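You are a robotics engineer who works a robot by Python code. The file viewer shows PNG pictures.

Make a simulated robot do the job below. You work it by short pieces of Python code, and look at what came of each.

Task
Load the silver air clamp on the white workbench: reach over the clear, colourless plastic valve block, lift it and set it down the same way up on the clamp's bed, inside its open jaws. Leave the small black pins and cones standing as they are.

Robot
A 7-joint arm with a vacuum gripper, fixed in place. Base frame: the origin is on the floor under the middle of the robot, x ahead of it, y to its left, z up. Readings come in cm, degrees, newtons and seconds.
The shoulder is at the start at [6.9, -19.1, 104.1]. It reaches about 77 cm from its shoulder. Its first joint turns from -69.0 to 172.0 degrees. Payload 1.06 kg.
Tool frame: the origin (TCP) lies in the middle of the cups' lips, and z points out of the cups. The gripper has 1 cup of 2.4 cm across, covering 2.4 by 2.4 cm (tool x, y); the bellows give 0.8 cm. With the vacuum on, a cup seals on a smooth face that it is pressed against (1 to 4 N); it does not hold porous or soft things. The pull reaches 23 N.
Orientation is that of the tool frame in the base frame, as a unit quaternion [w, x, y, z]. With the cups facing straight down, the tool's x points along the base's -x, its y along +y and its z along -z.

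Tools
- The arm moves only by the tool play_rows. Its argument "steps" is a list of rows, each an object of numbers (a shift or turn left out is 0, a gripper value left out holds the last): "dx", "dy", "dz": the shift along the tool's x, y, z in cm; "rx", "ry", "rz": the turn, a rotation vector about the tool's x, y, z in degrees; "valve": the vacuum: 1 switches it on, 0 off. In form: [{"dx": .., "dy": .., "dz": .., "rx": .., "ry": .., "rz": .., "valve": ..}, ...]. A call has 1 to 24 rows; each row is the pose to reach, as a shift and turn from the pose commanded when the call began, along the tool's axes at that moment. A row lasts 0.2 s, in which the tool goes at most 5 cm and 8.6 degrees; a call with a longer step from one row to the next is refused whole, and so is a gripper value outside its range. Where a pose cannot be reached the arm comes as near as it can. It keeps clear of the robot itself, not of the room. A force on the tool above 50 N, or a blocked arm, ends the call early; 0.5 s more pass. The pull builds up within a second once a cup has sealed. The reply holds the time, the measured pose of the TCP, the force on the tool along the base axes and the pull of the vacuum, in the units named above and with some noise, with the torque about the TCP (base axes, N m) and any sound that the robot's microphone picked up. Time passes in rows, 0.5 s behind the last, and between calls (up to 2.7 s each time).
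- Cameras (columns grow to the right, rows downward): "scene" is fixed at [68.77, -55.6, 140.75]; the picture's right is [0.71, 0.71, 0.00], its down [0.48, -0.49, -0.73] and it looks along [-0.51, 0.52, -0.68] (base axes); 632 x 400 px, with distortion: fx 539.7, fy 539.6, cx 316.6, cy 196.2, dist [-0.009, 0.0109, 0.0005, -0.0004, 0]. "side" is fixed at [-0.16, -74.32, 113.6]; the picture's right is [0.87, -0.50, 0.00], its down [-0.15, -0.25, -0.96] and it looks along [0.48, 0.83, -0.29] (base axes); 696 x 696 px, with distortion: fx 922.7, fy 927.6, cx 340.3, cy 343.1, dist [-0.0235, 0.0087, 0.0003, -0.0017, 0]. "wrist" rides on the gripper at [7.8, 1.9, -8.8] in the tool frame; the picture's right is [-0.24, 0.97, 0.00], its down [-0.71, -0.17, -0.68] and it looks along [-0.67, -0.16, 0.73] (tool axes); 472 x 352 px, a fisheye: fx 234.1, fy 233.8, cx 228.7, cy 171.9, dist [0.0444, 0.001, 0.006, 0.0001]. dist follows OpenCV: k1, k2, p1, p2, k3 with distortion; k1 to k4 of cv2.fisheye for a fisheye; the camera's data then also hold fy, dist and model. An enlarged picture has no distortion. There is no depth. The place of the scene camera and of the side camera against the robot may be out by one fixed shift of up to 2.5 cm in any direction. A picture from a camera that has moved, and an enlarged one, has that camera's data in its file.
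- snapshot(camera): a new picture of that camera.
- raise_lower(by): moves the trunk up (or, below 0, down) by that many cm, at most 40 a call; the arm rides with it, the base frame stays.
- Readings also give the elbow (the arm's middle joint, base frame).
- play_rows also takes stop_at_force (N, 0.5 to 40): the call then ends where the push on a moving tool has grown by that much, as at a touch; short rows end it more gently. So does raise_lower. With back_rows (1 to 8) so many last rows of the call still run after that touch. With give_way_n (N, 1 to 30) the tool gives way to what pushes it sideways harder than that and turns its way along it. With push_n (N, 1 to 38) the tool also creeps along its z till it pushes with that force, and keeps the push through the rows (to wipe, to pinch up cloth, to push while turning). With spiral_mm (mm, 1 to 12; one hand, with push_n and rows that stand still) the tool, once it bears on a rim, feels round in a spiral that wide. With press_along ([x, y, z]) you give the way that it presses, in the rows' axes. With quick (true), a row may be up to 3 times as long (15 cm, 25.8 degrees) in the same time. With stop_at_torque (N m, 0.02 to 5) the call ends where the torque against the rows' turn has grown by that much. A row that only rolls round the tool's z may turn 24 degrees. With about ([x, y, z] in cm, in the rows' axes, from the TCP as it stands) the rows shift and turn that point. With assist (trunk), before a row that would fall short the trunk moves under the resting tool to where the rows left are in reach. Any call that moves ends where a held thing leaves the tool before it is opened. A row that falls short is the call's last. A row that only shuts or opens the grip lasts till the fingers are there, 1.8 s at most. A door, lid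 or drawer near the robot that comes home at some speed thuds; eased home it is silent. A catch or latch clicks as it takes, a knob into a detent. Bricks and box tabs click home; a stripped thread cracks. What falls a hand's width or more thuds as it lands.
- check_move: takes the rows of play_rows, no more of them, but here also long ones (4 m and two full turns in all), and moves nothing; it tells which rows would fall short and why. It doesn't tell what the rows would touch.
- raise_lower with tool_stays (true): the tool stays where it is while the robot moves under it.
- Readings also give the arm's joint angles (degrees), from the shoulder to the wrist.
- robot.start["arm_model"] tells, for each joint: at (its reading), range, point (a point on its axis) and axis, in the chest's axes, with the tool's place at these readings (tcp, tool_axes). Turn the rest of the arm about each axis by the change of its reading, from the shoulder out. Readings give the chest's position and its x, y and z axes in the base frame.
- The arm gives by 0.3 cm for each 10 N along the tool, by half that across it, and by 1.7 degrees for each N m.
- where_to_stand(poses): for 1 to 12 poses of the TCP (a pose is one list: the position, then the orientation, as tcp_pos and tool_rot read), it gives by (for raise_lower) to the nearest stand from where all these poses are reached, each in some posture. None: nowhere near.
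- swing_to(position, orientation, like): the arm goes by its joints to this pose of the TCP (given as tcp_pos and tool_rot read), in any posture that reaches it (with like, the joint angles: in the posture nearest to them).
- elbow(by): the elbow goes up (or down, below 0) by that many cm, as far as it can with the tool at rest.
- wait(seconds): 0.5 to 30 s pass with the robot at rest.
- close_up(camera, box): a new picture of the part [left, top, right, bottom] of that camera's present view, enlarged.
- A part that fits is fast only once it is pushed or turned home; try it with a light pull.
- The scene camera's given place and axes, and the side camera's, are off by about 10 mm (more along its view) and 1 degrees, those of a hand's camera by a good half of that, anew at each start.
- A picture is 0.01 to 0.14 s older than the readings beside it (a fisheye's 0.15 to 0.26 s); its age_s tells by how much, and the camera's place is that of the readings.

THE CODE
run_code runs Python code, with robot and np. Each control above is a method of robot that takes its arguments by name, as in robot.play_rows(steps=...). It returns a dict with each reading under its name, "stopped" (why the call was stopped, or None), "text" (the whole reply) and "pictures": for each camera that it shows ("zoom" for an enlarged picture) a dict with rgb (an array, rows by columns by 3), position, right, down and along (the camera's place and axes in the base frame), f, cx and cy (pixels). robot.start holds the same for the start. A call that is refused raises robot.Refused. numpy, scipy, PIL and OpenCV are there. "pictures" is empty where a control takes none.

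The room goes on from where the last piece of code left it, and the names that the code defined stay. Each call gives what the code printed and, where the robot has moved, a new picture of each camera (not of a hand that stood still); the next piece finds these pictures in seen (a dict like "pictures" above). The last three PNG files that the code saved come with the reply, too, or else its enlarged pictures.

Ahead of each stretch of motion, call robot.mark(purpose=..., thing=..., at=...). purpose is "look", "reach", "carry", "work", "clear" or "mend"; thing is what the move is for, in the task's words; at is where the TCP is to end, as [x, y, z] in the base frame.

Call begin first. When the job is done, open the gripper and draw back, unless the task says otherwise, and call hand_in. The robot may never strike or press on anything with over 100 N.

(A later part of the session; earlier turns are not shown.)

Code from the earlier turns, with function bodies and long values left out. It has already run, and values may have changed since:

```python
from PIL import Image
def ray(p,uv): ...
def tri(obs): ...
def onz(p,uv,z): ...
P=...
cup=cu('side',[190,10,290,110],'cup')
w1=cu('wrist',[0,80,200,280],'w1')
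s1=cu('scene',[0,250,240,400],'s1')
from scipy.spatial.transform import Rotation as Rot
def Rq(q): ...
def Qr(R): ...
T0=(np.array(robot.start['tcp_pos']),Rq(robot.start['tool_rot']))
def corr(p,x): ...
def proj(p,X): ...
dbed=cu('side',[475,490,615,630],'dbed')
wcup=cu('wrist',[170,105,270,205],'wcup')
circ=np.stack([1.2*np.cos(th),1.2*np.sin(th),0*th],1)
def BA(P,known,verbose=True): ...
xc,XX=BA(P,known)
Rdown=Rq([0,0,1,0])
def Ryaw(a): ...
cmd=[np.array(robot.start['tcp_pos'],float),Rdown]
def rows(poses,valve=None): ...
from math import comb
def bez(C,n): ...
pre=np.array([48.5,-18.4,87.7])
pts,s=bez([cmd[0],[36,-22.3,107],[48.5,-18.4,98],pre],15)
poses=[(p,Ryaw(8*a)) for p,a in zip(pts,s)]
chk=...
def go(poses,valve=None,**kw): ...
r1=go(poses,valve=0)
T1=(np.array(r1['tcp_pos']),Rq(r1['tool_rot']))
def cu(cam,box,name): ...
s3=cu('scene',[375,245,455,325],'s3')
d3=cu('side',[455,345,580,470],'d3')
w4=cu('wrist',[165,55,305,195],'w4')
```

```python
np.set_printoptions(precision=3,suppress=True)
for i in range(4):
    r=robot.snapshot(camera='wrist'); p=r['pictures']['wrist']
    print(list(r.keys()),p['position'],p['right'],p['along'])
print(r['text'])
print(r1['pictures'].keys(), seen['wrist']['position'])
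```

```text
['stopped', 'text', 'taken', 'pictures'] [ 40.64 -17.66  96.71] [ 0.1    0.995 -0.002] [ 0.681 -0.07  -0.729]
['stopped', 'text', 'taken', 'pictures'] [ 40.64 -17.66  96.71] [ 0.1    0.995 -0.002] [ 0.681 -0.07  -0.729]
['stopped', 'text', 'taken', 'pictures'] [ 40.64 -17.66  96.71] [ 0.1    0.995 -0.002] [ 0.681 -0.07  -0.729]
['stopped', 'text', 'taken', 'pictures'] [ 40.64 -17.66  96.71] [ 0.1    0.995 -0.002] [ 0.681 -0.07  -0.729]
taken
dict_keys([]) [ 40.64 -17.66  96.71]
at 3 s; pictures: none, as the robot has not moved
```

```python
np.set_printoptions(precision=2,suppress=True)
w0=robot.start['pictures']['wrist']
def camR(p): return Rot.from_matrix(np.stack([p['right'],p['down'],p['along']],1))
Rtc=Rot.concatenate([T0[1].inv()*camR(w0),T1[1].inv()*camR(w4)]).mean()
offc=np.array([7.7,1.9,-8.8])
def tcp_from(p):
    R=camR(p)*Rtc.inv(); return np.array(p['position'])-R.apply(offc),R
t0=tcp_from(w0)[0]; t1=tcp_from(w4)[0]; print(t0,t1)
known=[(cup,(344.5,517),t0),(wcup,(275.06,269.85),t0),(s3,(311.4,120.9),t1),(d3,(348.3,143.5),t1)]
for k,uv in {'A':(133,121),'B':(364,210),'C':(286,340),'D':(83,275),'hA':(156.5,170),'hB':(317.5,229),'hC':(272,310),'hD':(123.5,261),'h0':(219,245),'p2':(59,226),'c4':(82,153),'c3':(424,227),'c1':(347,438),'p1':(388,431)}.items(): P[k].append((w4,uv))
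xc,XX=BA(P,known*2)
for p in (s3,d3,w4):
    uv=proj(corr(p,xc),t1+circ); print(uv.min(0),uv.max(0))
ctr=np.mean([XX[k] for k in ['A','B','C','D','hA','hB','hC','hD']],0); print('ctr',ctr,'delta',ctr-t1)
def ang(v): return np.degrees(np.arctan2(v[1],v[0]))
print('block yaw',ang(XX['hB']-XX['hA']+XX['hC']-XX['hD']),ang(XX['B']-XX['A']+XX['C']-XX['D']),ang(XX['hD']-XX['hA']+XX['hC']-XX['hB'])+90)
print('clamp yaw',ang(XX['bed_farleft']-XX['bed_nearleft']),ang(XX['jaw_far_in']-XX['jaw_near_in']),ang(XX['jaw_far_out']-XX['jaw_near_out']))
```

```text
[ 19.76 -27.39 111.3 ] [ 48.53 -18.49  87.91]
cams [[ 1.04  0.32 -2.53  0.11 -0.2   1.35]
 [-1.08 -0.67 -1.35  0.14 -0.34  0.12]
 [ 0.16  0.11 -0.72  0.05  0.07  0.36]] cost 36.050203225042594
A [ 45.92 -19.8   83.33] sd [0.04 0.04 0.05] err [1.31 1.33 2.56 0.38]
B [ 48.38 -15.17  83.31] sd [0.04 0.04 0.05] err [0.21 1.12 1.18 0.41]
C [ 51.85 -16.99  83.29] sd [0.04 0.03 0.05] err [0.9  1.15 1.14 0.64]
D [ 49.38 -21.65  83.32] sd [0.04 0.03 0.05] err [1.57 1.03 0.79 0.28]
hA [ 46.97 -19.51  83.34] sd [0.04 0.03 0.05] err [0.84 0.9  0.82 0.4 ]
hB [ 48.72 -16.18  83.34] sd [0.04 0.04 0.05] err [1.07 0.32 1.34 0.13]
hC [ 50.84 -17.29  83.33] sd [0.04 0.03 0.05] err [0.24 0.1  1.18 0.19]
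hD [ 49.09 -20.62  83.33] sd [0.04 0.03 0.05] err [0.72 0.58 0.31 0.27]
h0 [ 48.9  -18.39  83.33] sd [0.04 0.03 0.05] err [0.53 0.31 1.6  0.09]
Ab [ 45.91 -19.83  80.84] sd [0.05 0.05 0.06] err [0.19 1.1  2.48]
Db [ 49.37 -21.65  80.82] sd [0.05 0.05 0.06] err [2.7  2.09]
bedhole [ 32.49 -36.19  82.13] sd [0.08 0.09 0.06] err [1.62 0.52 4.68]
knob [ 36.06 -30.73  85.82] sd [0.06 0.06 0.05] err [0.78 0.39 0.3 ]
bed_farleft [ 36.03 -31.68  82.06] sd [0.07 0.08 0.06] err [1.21 1.19]
c1 [ 56.8  -15.2   82.25] sd [0.05 0.04 0.05] err [1.   1.6  0.78 1.57]
p1 [ 55.35 -14.23  83.4 ] sd [0.05 0.04 0.05] err [0.84 1.57 0.95 0.69]
c2 [ 52.96 -11.86  82.28] sd [0.06 0.05 0.05] err [0.21 0.9  1.61]
c3 [ 49.54 -13.54  82.29] sd [0.05 0.04 0.05] err [0.24 1.29 1.07 0.45]
p2 [ 48.   -21.85  83.42] sd [0.04 0.04 0.05] err [0.95 0.6  1.01 0.38]
c4 [ 46.91 -21.23  82.27] sd [0.04 0.04 0.05] err [0.38 0.36 0.61 0.06]
c5 [ 43.96 -19.3   82.29] sd [0.05 0.06 0.05] err [0.34 1.05 0.8 ]
c6 [ 63.03 -11.47  82.29] sd [0.06 0.06 0.05] err [0.2  0.53 0.65]
c7 [ 62.91 -14.68  82.27] sd [0.06 0.06 0.05] err [0.4  0.52 1.88]
c8 [ 63.85 -17.13  82.25] sd [0.06 0.06 0.05] err [0.35 0.56]
c9 [ 66.07 -14.72  82.28] sd [0.06 0.06 0.05] err [0.15 0.29 1.  ]
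c10 [ 65.9  -16.43  82.28] sd [0.06 0.06 0.05] err [0.81 0.72 0.52]
c11 [69.25 -6.53 82.27] sd [0.09 0.08 0.06] err [0.13 0.37 0.86]
c12 [67.73 -9.77 82.28] sd [0.08 0.07 0.05] err [0.18 0.27 0.34]
c13 [ 41.72 -23.44  82.28] sd [0.05 0.06 0.05] err [0.34 0.31 0.89]
c14 [ 41.45 -26.62  82.29] sd [0.05 0.06 0.05] err [0.55 0.42 1.13]
p3 [ 44.09 -25.89  83.4 ] sd [0.05 0.05 0.05] err [0.06 0.2  0.29]
p4 [ 42.64 -27.54  83.41] sd [0.06 0.05 0.05] err [0.5  0.23 0.68]
bed_nearleft [ 31.48 -36.25  82.11] sd [0.08 0.09 0.07] err [1.04 0.54]
jaw_near_in [ 35.44 -40.03  84.87] sd [0.09 0.07 0.07] err [0.68 0.47 1.33]
jaw_far_in [ 40.66 -34.76  84.84] sd [0.07 0.06 0.06] err [0.97 0.52]
jaw_near_out [ 36.44 -40.98  84.89] sd [0.09 0.07 0.07] err [0.39 0.59 0.49]
jaw_far_out [ 41.71 -35.69  84.87] sd [0.08 0.06 0.06] err [0.92 0.43]
known [-0.09  0.46]
known [ 0.11 -2.05]
known [ 0.75 -0.45]
known [ 2.78 -3.19]
known [-0.09  0.46]
known [ 0.11 -2.05]
known [ 0.75 -0.45]
known [ 2.78 -3.19]
[262.    81.91] [362.48 160.05]
[271.02 115.86] [431.58 165.49]
[143.45 308.65] [280.31 413.13]
ctr [ 48.9  -18.4   83.32] delta [ 0.37  0.09 -4.59]
block yaw 62.279685121049795 62.058902915783946 62.34588056973904
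clamp yaw 45.20028981798838 45.241104379552475 45.16777617558854
at 3 s; pictures: none, as the robot has not moved
```

```python
c0=cmd[0].copy(); dxy=(ctr-t1)[:2]
dzs=[0.45,0.9,1.4,1.9,2.4,2.9,3.4,3.85,4.2,4.5,4.72,4.9,5.05,5.15]
ps=[(c0+np.r_[dxy*min(1,d/2.9),-d],cmd[1]) for d in dzs]
st=rows(ps,0)
for s_,d in zip(st,dzs):
    if d>=4.7: s_['valve']=1
robot.mark(purpose='reach',thing='clear plastic valve block',at=[48.9,-18.4,83.0])
r2=robot.play_rows(steps=st,stop_at_force=3.0)
print(r2['text'],r2['stopped'])
cmd[0]=ps[-1][0] if r2['stopped'] is None else np.array(r2['tcp_pos'])
```

```text
time: 6.4
tcp_pos: [48.9, -18.22, 83.16]
tool_rot: [-0.001, -0.068, 0.998, 0.001]
wrist_force: [0.7, 0.7, -0.4]
wrist_torque: [-0.02, 0.01, 0.03]
pull: 23.3
joint angles: [-37.7, 140.0, 50.9, 87.4, -70.9, 67.1, -150.0]
elbow: [30.6, -36.95, 111.41]
joints allow a turn about the tool's z of: [320.0, -20.0]
trunk travel left (down, up): [-33.6, 15.6]
chest position: [5.21, 0.06, 105.2]
chest axes: [[0.8601, 0.0, -0.5101], [0.0, 1.0, 0.0], [0.5101, 0.0, 0.8601]]
stopped in row 12: the force on the tool changed by as much as was asked; the commanded pose now lies on the row's line, as far along as the tool got stopped in row 12: the force on the tool changed by as much as was asked; the commanded pose now lies on the row's line, as far along as the tool got
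at 6 s; pictures: scene, wrist, side
```

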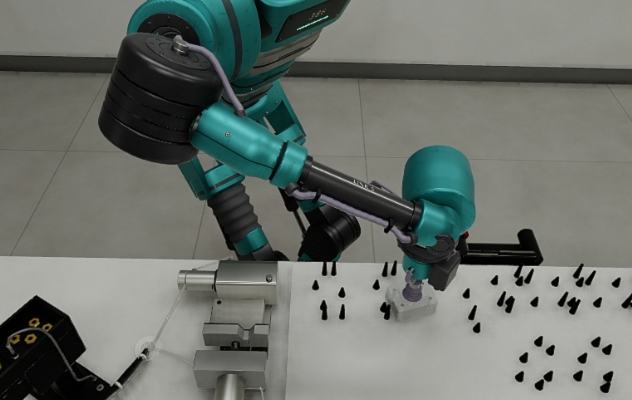

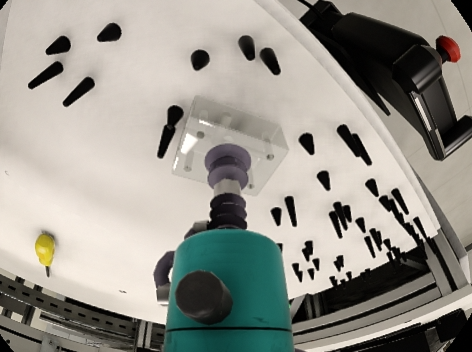

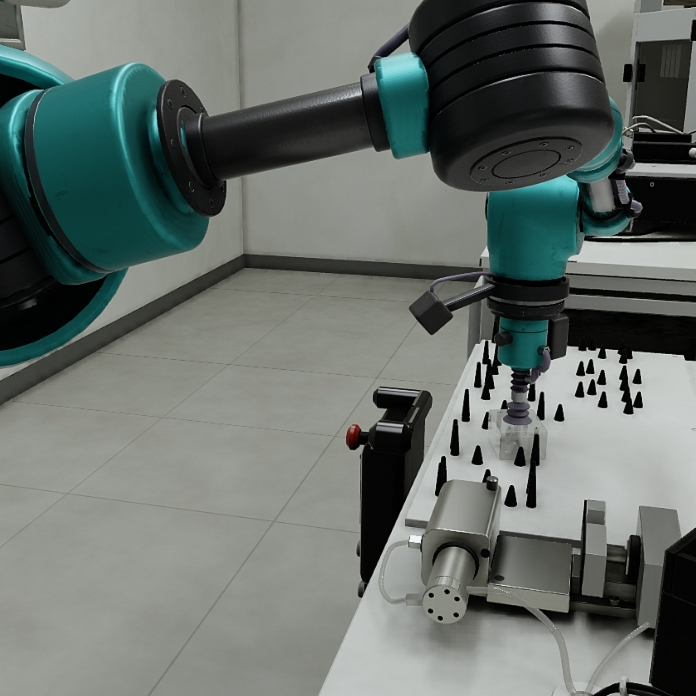

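```python
s4=cu('scene',[375,255,455,335],'s4')
d4=cu('side',[465,385,575,495],'d4')
w5=cu('wrist',[160,80,300,220],'w5'); w5['T']=tcp_from(w5); print(w5['T'][0])
for k in ['A','B','C','D','hA','hB','hC','hD','Ab']: print(k,proj(corr(w5,xc),XX[k]),proj(corr(d4,xc),XX[k]),proj(corr(s4,xc),XX[k]))
zb=82.09
bed=np.array([onz(corr(dbed,xc),u,zb) for u in [(113,222),(61,459),(470,517),(484,269)]]); print(bed,bed.mean(0))
a=np.radians(45.2); ev=np.array([np.cos(a),np.sin(a),0]); eu=np.array([np.sin(a),-np.cos(a),0])
print('bed u',bed@eu,'v',bed@ev)
for k in ['bed_farleft','bed_nearleft','jaw_near_in','jaw_far_in','knob','bedhole']: print(k,XX[k]@eu,XX[k]@ev,XX[k][2])
```

```text
s4 [ 68.77 -55.6  140.75] None
d4 [ -0.16 -74.32 113.6 ] None
w5 [ 41.07 -17.59  92.01] None
[ 48.95 -18.4   83.2 ]
A [108.73 131.11] [227.3  295.27] [176.49 155.03]
B [425.71 239.19] [152.79 155.9 ] [365.79 111.43]
C [317.8  387.99] [428.96 154.51] [431.36 232.17]
D [ 49.67 316.09] [521.96 294.03] [234.5 279.8]
hA [143.09 191.37] [274.88 272.8 ] [215.64 172.5 ]
hB [362.53 261.94] [217.68 171.95] [352.12 139.79]
hC [300.43 354.99] [387.9  171.01] [391.71 213.87]
hD [103.16 299.68] [452.47 271.66] [252.3  248.09]
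Ab [125.01  55.72] [217.84 470.3 ] [166.52 213.85]
[[ 35.96 -31.76  82.09]
 [ 31.5  -36.22  82.09]
 [ 35.01 -39.71  82.09]
 [ 39.48 -35.24  82.09]] [ 35.49 -35.73  82.09]
bed u [47.89 47.88 52.83 52.84] v [ 2.8  -3.5  -3.51  2.81]
bed_farleft 47.88671660181311 2.9052642015559442 82.05654084237958
bed_nearleft 47.88674920368067 -3.5399858887419122 82.10828759167582
jaw_near_in 53.35403679203186 -3.4311725530157107 84.87164876623615
jaw_far_in 53.34871643651476 3.984919543771459 84.84488013159039
knob 47.23573733651798 3.6017554688430664 85.81903391093415
bedhole 48.55239562857975 -2.787617275371799 82.13238452012003
at 6 s; pictures: s4.png, d4.png, w5.png
```

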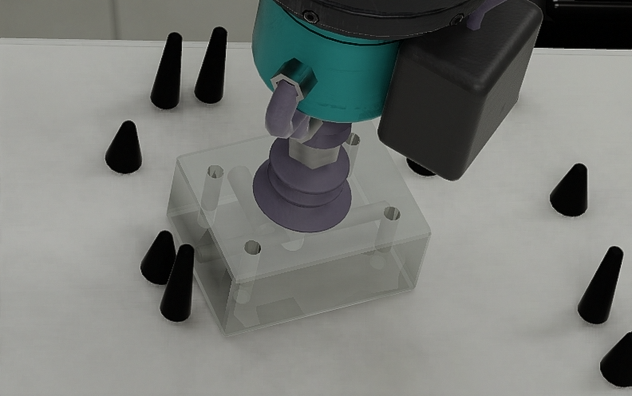

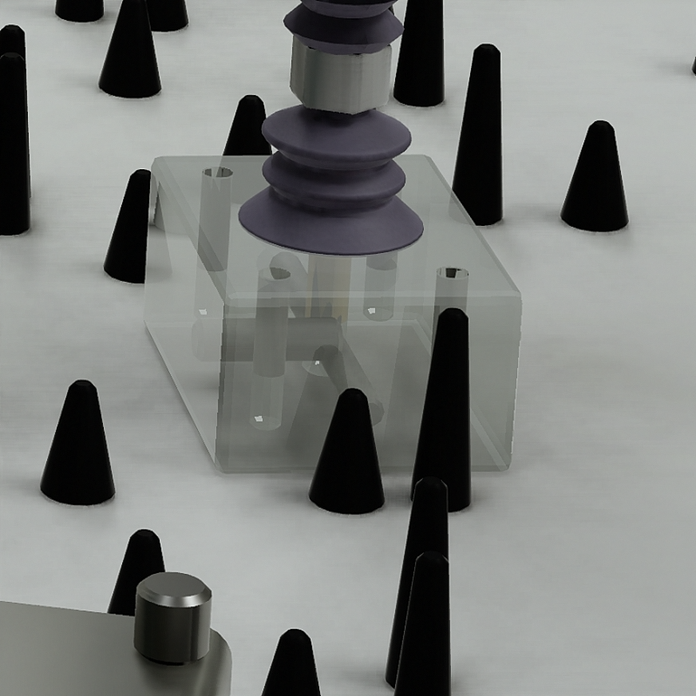

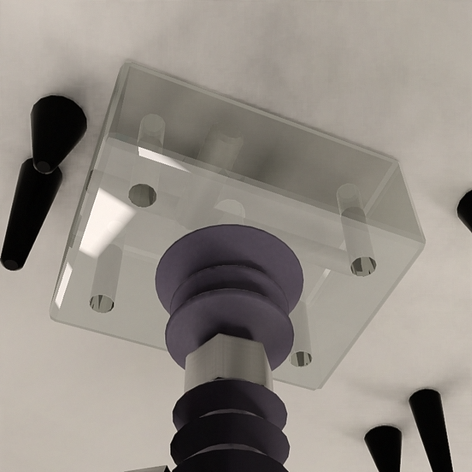

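```python
cmd[0]=np.array([48.93,-18.4,83.2])
tgt=50.5*eu+0.1*ev; print(tgt)
p0=cmd[0].copy()
def bezpts(C):
    C=np.array(C,float);m=len(C)-1;t=np.linspace(0,1,600)[:,None]
    return sum(comb(m,i)*t**i*(1-t)**(m-i)*C[i] for i in range(m+1))
up=3.3
B=np.vstack([np.linspace(p0,p0+[0,0,up],100)[:-1],bezpts([p0+[0,0,up],[p0[0],p0[1],93.5],[tgt[0],tgt[1],94.5],[tgt[0],tgt[1],88.8]])])
L=np.r_[0,np.cumsum(np.linalg.norm(np.diff(B,axis=0),axis=1))]
n=18; tt=np.arange(1,n+1)/n; s=(1-np.cos(np.pi*tt))/2*L[-1]
pts=np.stack([np.interp(s,L,B[:,k]) for k in range(3)],1)
f=np.clip((s-up-0.5)/(L[-1]-up-2.0),0,1); f=f*f*(3-2*f)
poses=[(p,Ryaw(8-17.05*a)) for p,a in zip(pts,f)]
print(np.c_[pts@eu,pts@ev,pts[:,2],f])
ck=robot.check_move(steps=rows(poses,1))['text']; print(ck)
if 'every row is in reach' in ck:
    robot.mark(purpose='carry',thing='clear plastic valve block',at=[float(tgt[0]),float(tgt[1]),84.5])
    r3=go(poses,valve=1)
```

```text
[ 35.9  -35.51   0.  ]
[[47.68 21.42 83.42  0.  ]
 [47.68 21.42 84.07  0.  ]
 [47.68 21.42 85.13  0.  ]
 [47.68 21.42 86.58  0.  ]
 [47.75 20.92 88.26  0.01]
 [47.93 19.53 89.75  0.06]
 [48.19 17.56 90.86  0.15]
 [48.5  15.28 91.65  0.27]
 [48.82 12.85 92.17  0.43]
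 [49.14 10.39 92.44  0.59]
 [49.46  7.98 92.48  0.73]
 [49.76  5.73 92.31  0.85]
 [50.02  3.72 91.91  0.94]
 [50.24  2.07 91.3   0.98]
 [50.4   0.88 90.5   1.  ]
 [50.48  0.27 89.65  1.  ]
 [50.5   0.11 89.02  1.  ]
 [50.5   0.1  88.8   1.  ]]
every row is in reach
time: 10.3
tcp_pos: [35.93, -35.44, 88.73]
tool_rot: [0.0, 0.077, 0.997, -0.002]
wrist_force: [0.0, 0.7, -0.4]
wrist_torque: [0.0, 0.02, -0.03]
pull: 22.6
joint angles: [-8.9, 94.8, 42.3, 109.7, -85.8, 91.3, -148.3]
elbow: [11.18, -48.95, 106.19]
joints allow a turn about the tool's z of: [320.0, -20.0]
trunk travel left (down, up): [-33.6, 15.6]
chest position: [5.2, 0.05, 105.22]
chest axes: [[0.8603, 0.0, -0.5099], [0.0, 1.0, 0.0001], [0.5099, 0.0, 0.8603]]
at 10 s; pictures: scene, wrist, side
```

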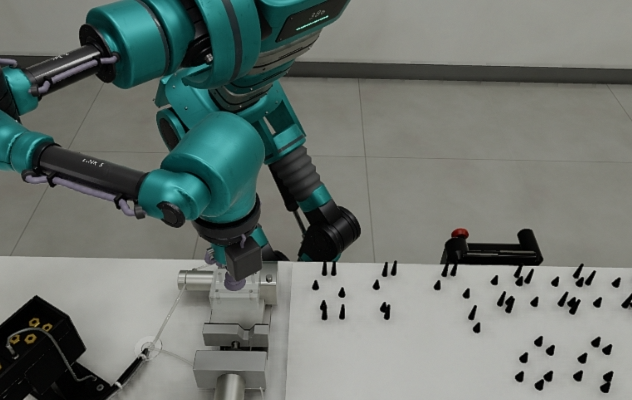

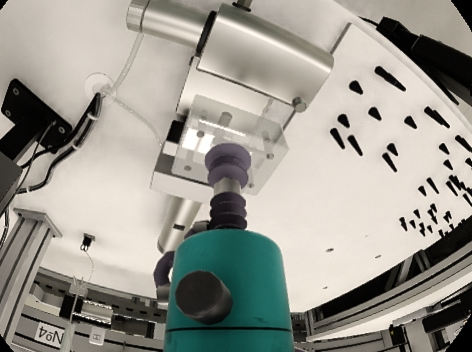

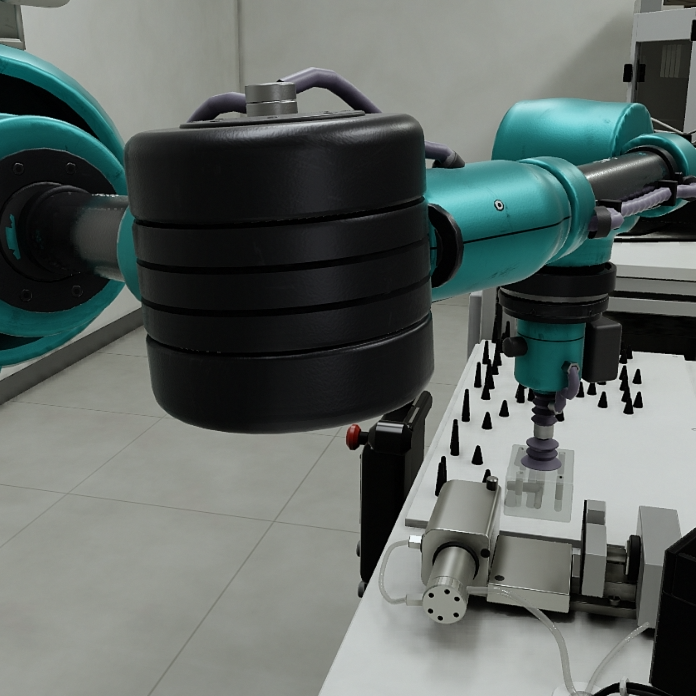

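```python
d5=cu('side',[455,430,635,610],'d5')
s5=cu('scene',[190,260,285,350],'s5')
w6=cu('wrist',[140,50,320,230],'w6'); w6['T']=tcp_from(w6); t3=w6['T'][0]; print(t3)
dR=w6['T'][1]*w5['T'][1].inv(); print(dR.as_rotvec(degrees=True))
pred={k:t3+dR.apply(XX[k]-w5['T'][0]) for k in ['A','B','C','D','hA','hB','hC','hD','Ab','Db']}
for k,X in pred.items(): print(k,round(X@eu,2),round(X@ev,2),round(X[2],2),proj(corr(d5,xc),X),proj(corr(s5,xc),X),proj(corr(w6,xc),X))
```

```text
d5 [ -0.16 -74.32 113.6 ] None
s5 [ 68.77 -55.6  140.75] None
w6 [ 28.44 -32.35  97.75] None
[ 35.77 -35.42  88.97]
[ -0.31  -0.09 -16.51]
A 48.34 -2.6 89.1 [182.83 164.82] [210.42  24.43] [141.83 191.29]
B 48.31 2.65 89.05 [210.38  41.78] [407.84  27.69] [374.73 270.7 ]
C 52.22 2.69 89.05 [447.57  65.21] [394.47 148.12] [295.44 380.03]
D 52.26 -2.58 89.1 [440.98 192.96] [186.88 144.71] [ 98.44 327.21]
hA 49.12 -1.84 89.11 [237.74 150.35] [234.44  47.85] [167.08 235.57]
hB 49.08 1.92 89.09 [253.51  60.69] [377.31  49.29] [328.31 287.42]
hC 51.48 1.95 89.09 [400.16  75.25] [368.42 122.86] [282.68 355.79]
hD 51.51 -1.81 89.1 [393.18 166.69] [221.61 121.24] [137.74 315.15]
Ab 48.35 -2.64 86.6 [174.87 310.78] [220.47  83.26] [153.79 135.9 ]
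Db 52.26 -2.6 86.6 [428.78 340.75] [198.9  202.66] [114.57 264.19]
at 10 s; pictures: d5.png, s5.png, w6.png
```

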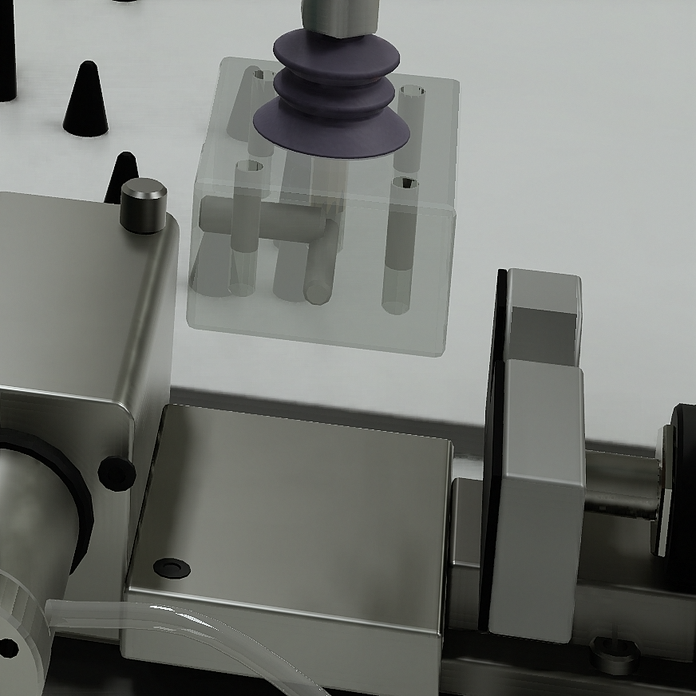

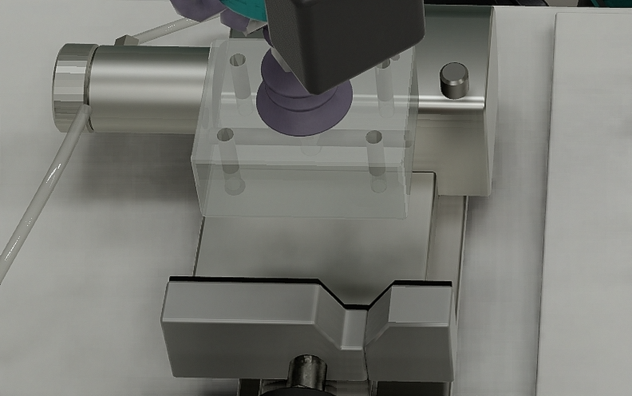

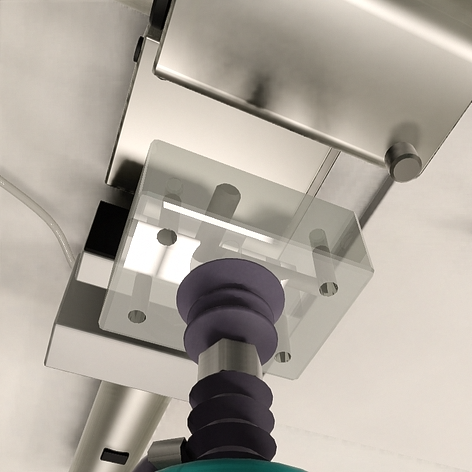

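```python
O={'hA':((249,165),(237.5,60)),'hD':((405.5,182),(225,134)),'hC':((411,90),(374,136)),'D':((456,209),(191,157)),'Db':((443,357),(202,217)),'A':((194,180),(213,38))}
H={}
for k,(a_,b_) in O.items():
    X,e=tri([(corr(d5,xc),a_),(corr(s5,xc),b_)]); H[k]=X; print(k,round(X@eu,2),round(X@ev,2),round(X[2],2),e)
c=(H['hA']+H['hC'])/2; print('centre',c,c@eu,c@ev,'yaw',ang(H['hC']-H['hD']))
for k in ['bed_farleft','bed_nearleft','jaw_near_in','jaw_far_in']:
    X,e=tri([(corr(p,xc),uv) for p,uv in P[k][:2]]); print(k,round(X@eu,2),round(X@ev,2),round(X[2],2))
```

```text
hA 49.31 -1.76 88.84 [0. 0.]
hD 51.71 -1.73 88.83 [0. 0.]
hC 51.66 2.09 88.79 [0. 0.]
D 52.47 -2.48 88.83 [0.03 0.03]
Db 52.49 -2.52 86.31 [0. 0.]
A 48.53 -2.52 88.81 [0.02 0.02]
centre [ 35.94 -35.46  88.81] 50.48553030856255 0.16480696805027106 yaw 45.8871925813622
bed_farleft 47.88 2.93 82.03
bed_nearleft 47.89 -3.55 82.11
jaw_near_in 53.36 -3.42 84.87
jaw_far_in 53.35 3.99 84.83
at 10 s; pictures: none, as the robot has not moved
```

```python
c0=cmd[0].copy(); R0=cmd[1]
dzs=[0.45,0.95,1.45,1.95,2.45,2.95,3.35,3.68,3.92,4.1,4.24,4.36,4.47,4.58,4.69,4.8]
ps=[(c0+np.r_[0,0,-d],Rot.from_euler('z',-0.6*min(1,d/2),degrees=True)*R0) for d in dzs]
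robot.mark(purpose='carry',thing='clear plastic valve block',at=[35.9,-35.5,84.5])
r4=go(ps,valve=1,stop_at_force=2.5)
d6=cu('side',[455,450,635,630],'d6')
s6=cu('scene',[190,270,285,360],'s6')
```

```text
time: 13.3
tcp_pos: [35.86, -35.36, 84.53]
tool_rot: [0.002, 0.086, 0.996, 0.001]
wrist_force: [-0.5, -0.5, -0.3]
wrist_torque: [0.0, -0.01, 0.04]
pull: 22.9
joint angles: [-12.7, 94.7, 38.2, 109.8, -88.5, 83.7, -147.3]
elbow: [11.46, -48.91, 105.75]
joints allow a turn about the tool's z of: [320.0, -20.0]
trunk travel left (down, up): [-33.6, 15.6]
chest position: [5.2, 0.06, 105.22]
chest axes: [[0.8602, 0.0, -0.5099], [0.0, 1.0, 0.0], [0.5099, 0.0, 0.8602]]
stopped in row 13: the force on the tool changed by as much as was asked; the commanded pose now lies on the row's line, as far along as the tool got
d6 [ -0.16 -74.32 113.6 ] None
s6 [ 68.77 -55.6  140.75] None
at 13 s; pictures: scene, wrist, side, d6.png, s6.png
```

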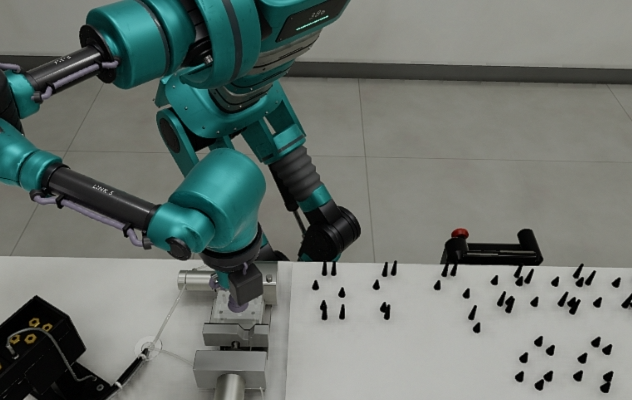

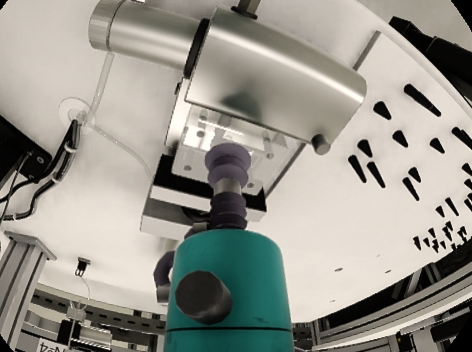

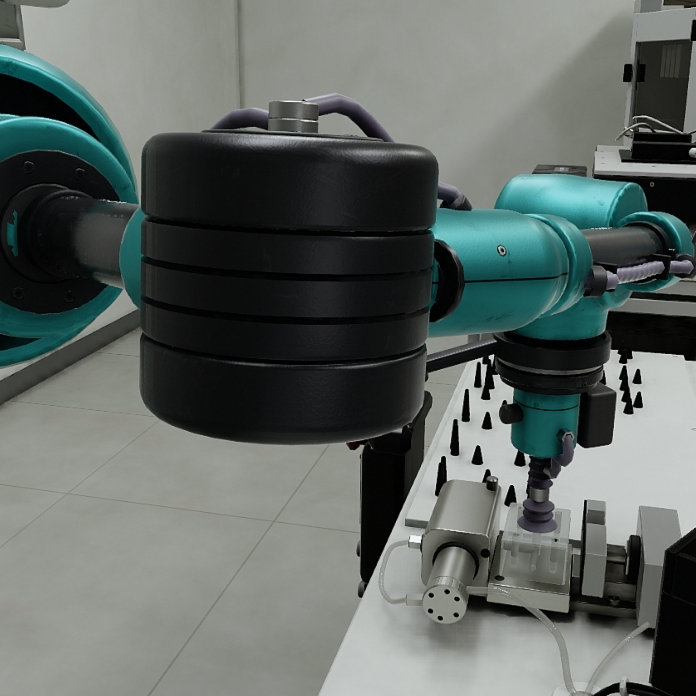

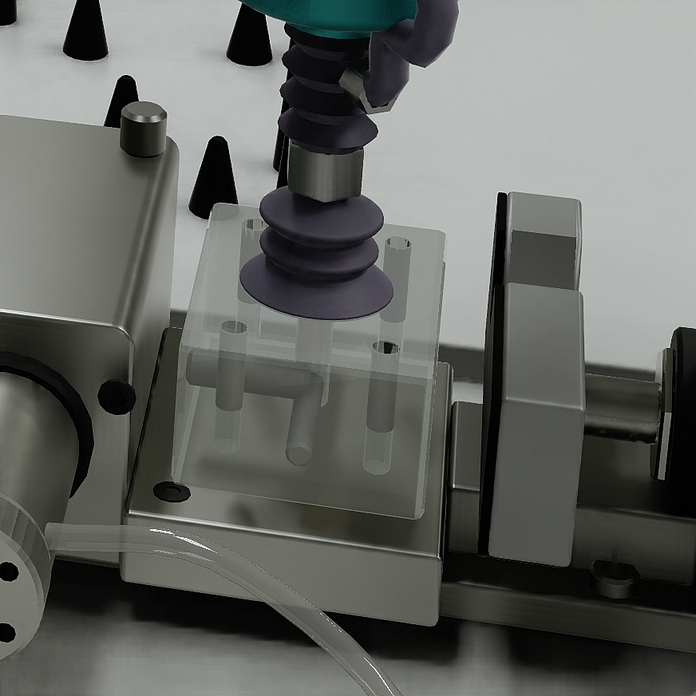

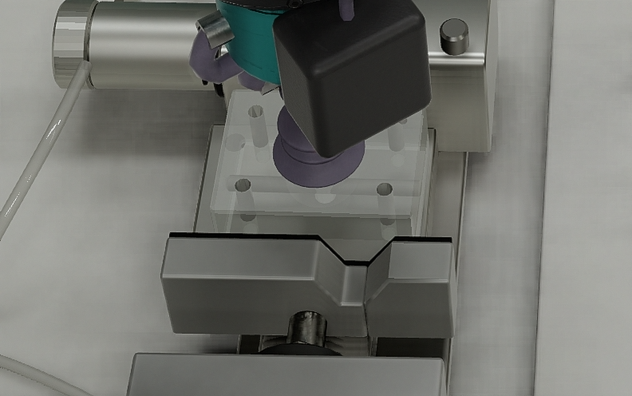

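```python
zs=[]
for k,(a_,b_) in {'hA':((233.5,327),(255,111)),'hD':((385.5,347),(242.5,185)),'hC':((398,243),(384.5,189))}.items():
    X,e=tri([(corr(d6,xc),a_),(corr(s6,xc),b_)]); zs.append(X[2]); print(k,round(X@eu,2),round(X@ev,2),round(X[2],2),e)
if max(zs)<84.75:
    c0=cmd[0].copy()
    n=8; hs=[0,0,0]+list(14*(1-np.cos(np.pi*np.arange(1,n+1)/n))/2)
    robot.mark(purpose='clear',thing='clear plastic valve block',at=[float(c0[0]),float(c0[1]),float(c0[2]+14)])
    r5=go([(c0+[0,0,h],cmd[1]) for h in hs],valve=0)
    d7=cu('side',[455,450,635,630],'d7')
    d8=cu('side',[430,310,660,520],'d8')
    s7=cu('scene',[370,255,460,345],'s7')
```

```text
hA 49.3 -1.78 84.67 [0.01 0.01]
hD 51.7 -1.77 84.65 [0. 0.]
hC 51.75 2.04 84.62 [0.01 0.01]
time: 16.1
tcp_pos: [35.79, -35.33, 98.65]
tool_rot: [0.003, 0.086, 0.996, 0.002]
wrist_force: [0.4, 0.0, 0.1]
wrist_torque: [-0.02, -0.02, -0.03]
pull: 0.0
joint angles: [1.9, 99.6, 46.4, 104.8, -77.1, 104.0, -147.8]
elbow: [11.96, -48.49, 109.62]
joints allow a turn about the tool's z of: [320.0, -20.0]
trunk travel left (down, up): [-33.6, 15.6]
chest position: [5.2, 0.06, 105.22]
chest axes: [[0.8603, 0.0, -0.5099], [0.0, 1.0, 0.0], [0.5099, 0.0, 0.8603]]
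d7 [ -0.16 -74.32 113.6 ] None
d8 [ -0.16 -74.32 113.6 ] None
s7 [ 68.77 -55.6  140.75] None
at 16 s; pictures: scene, wrist, side, d7.png, d8.png, s7.png
```

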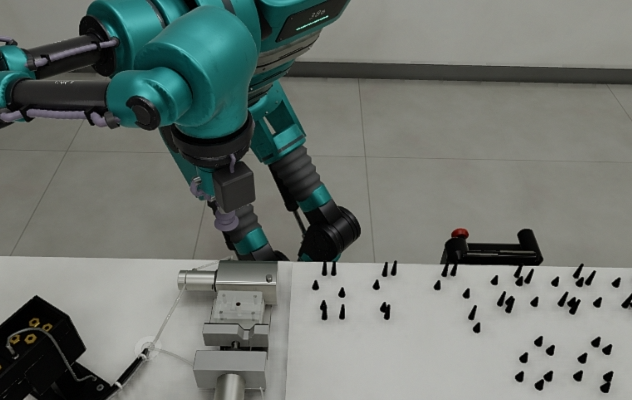

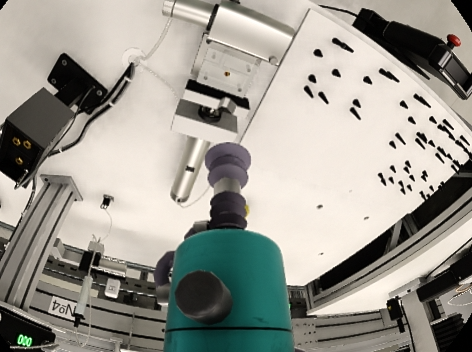

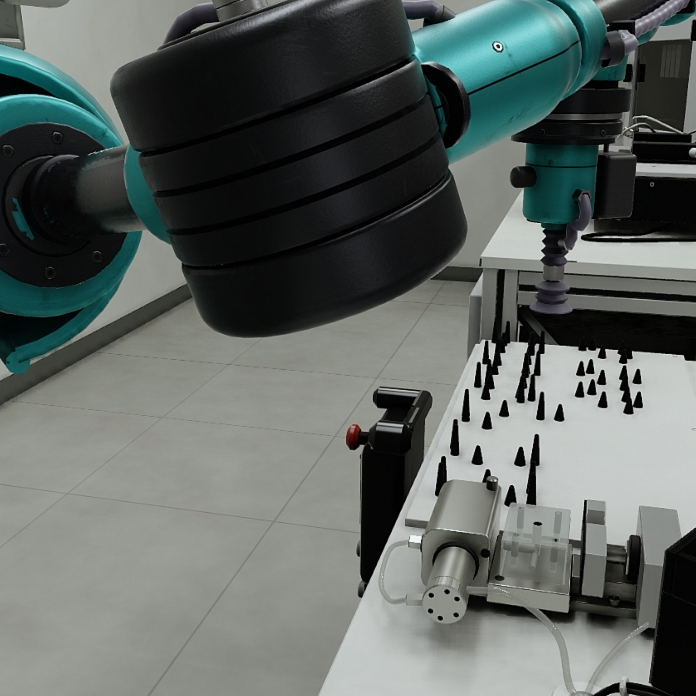

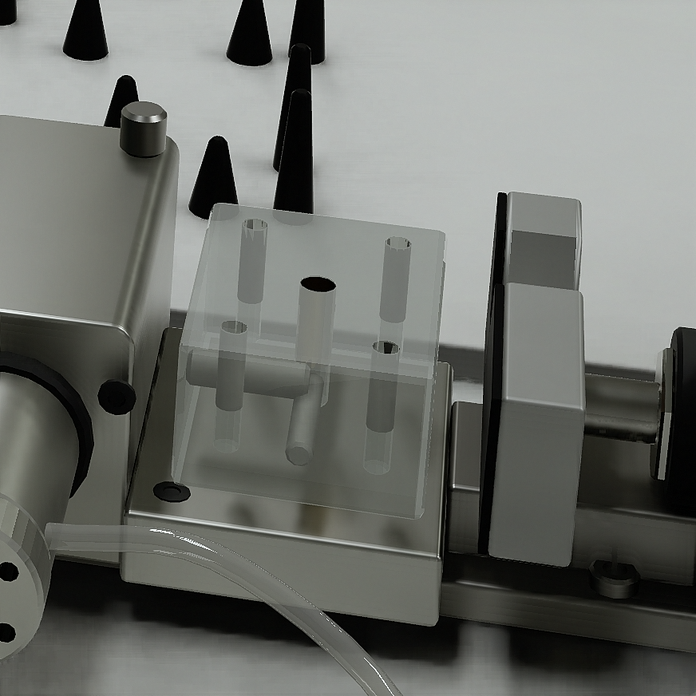

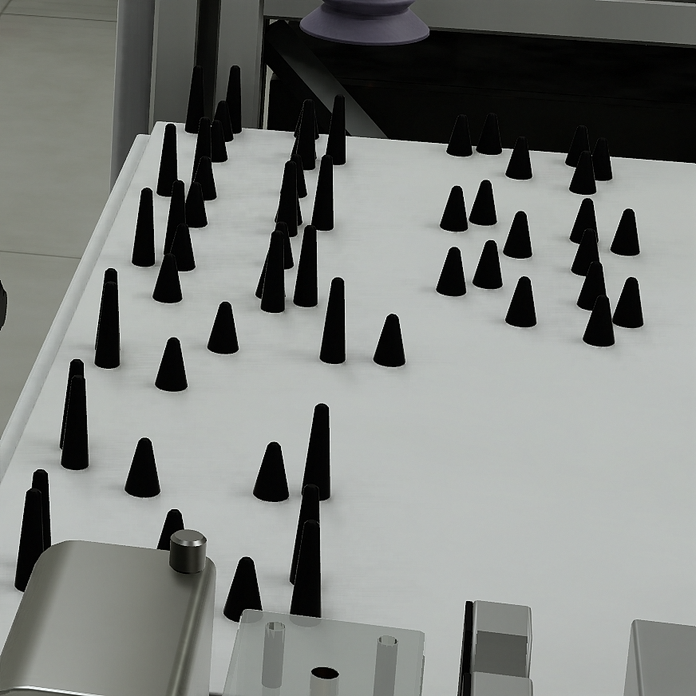

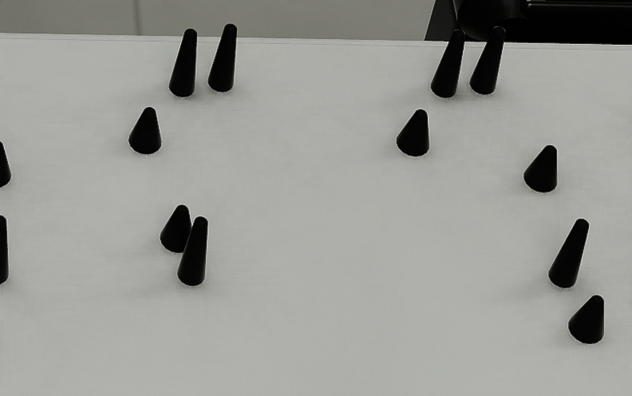

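Request:
hand_in()

```text
Handed in.
```

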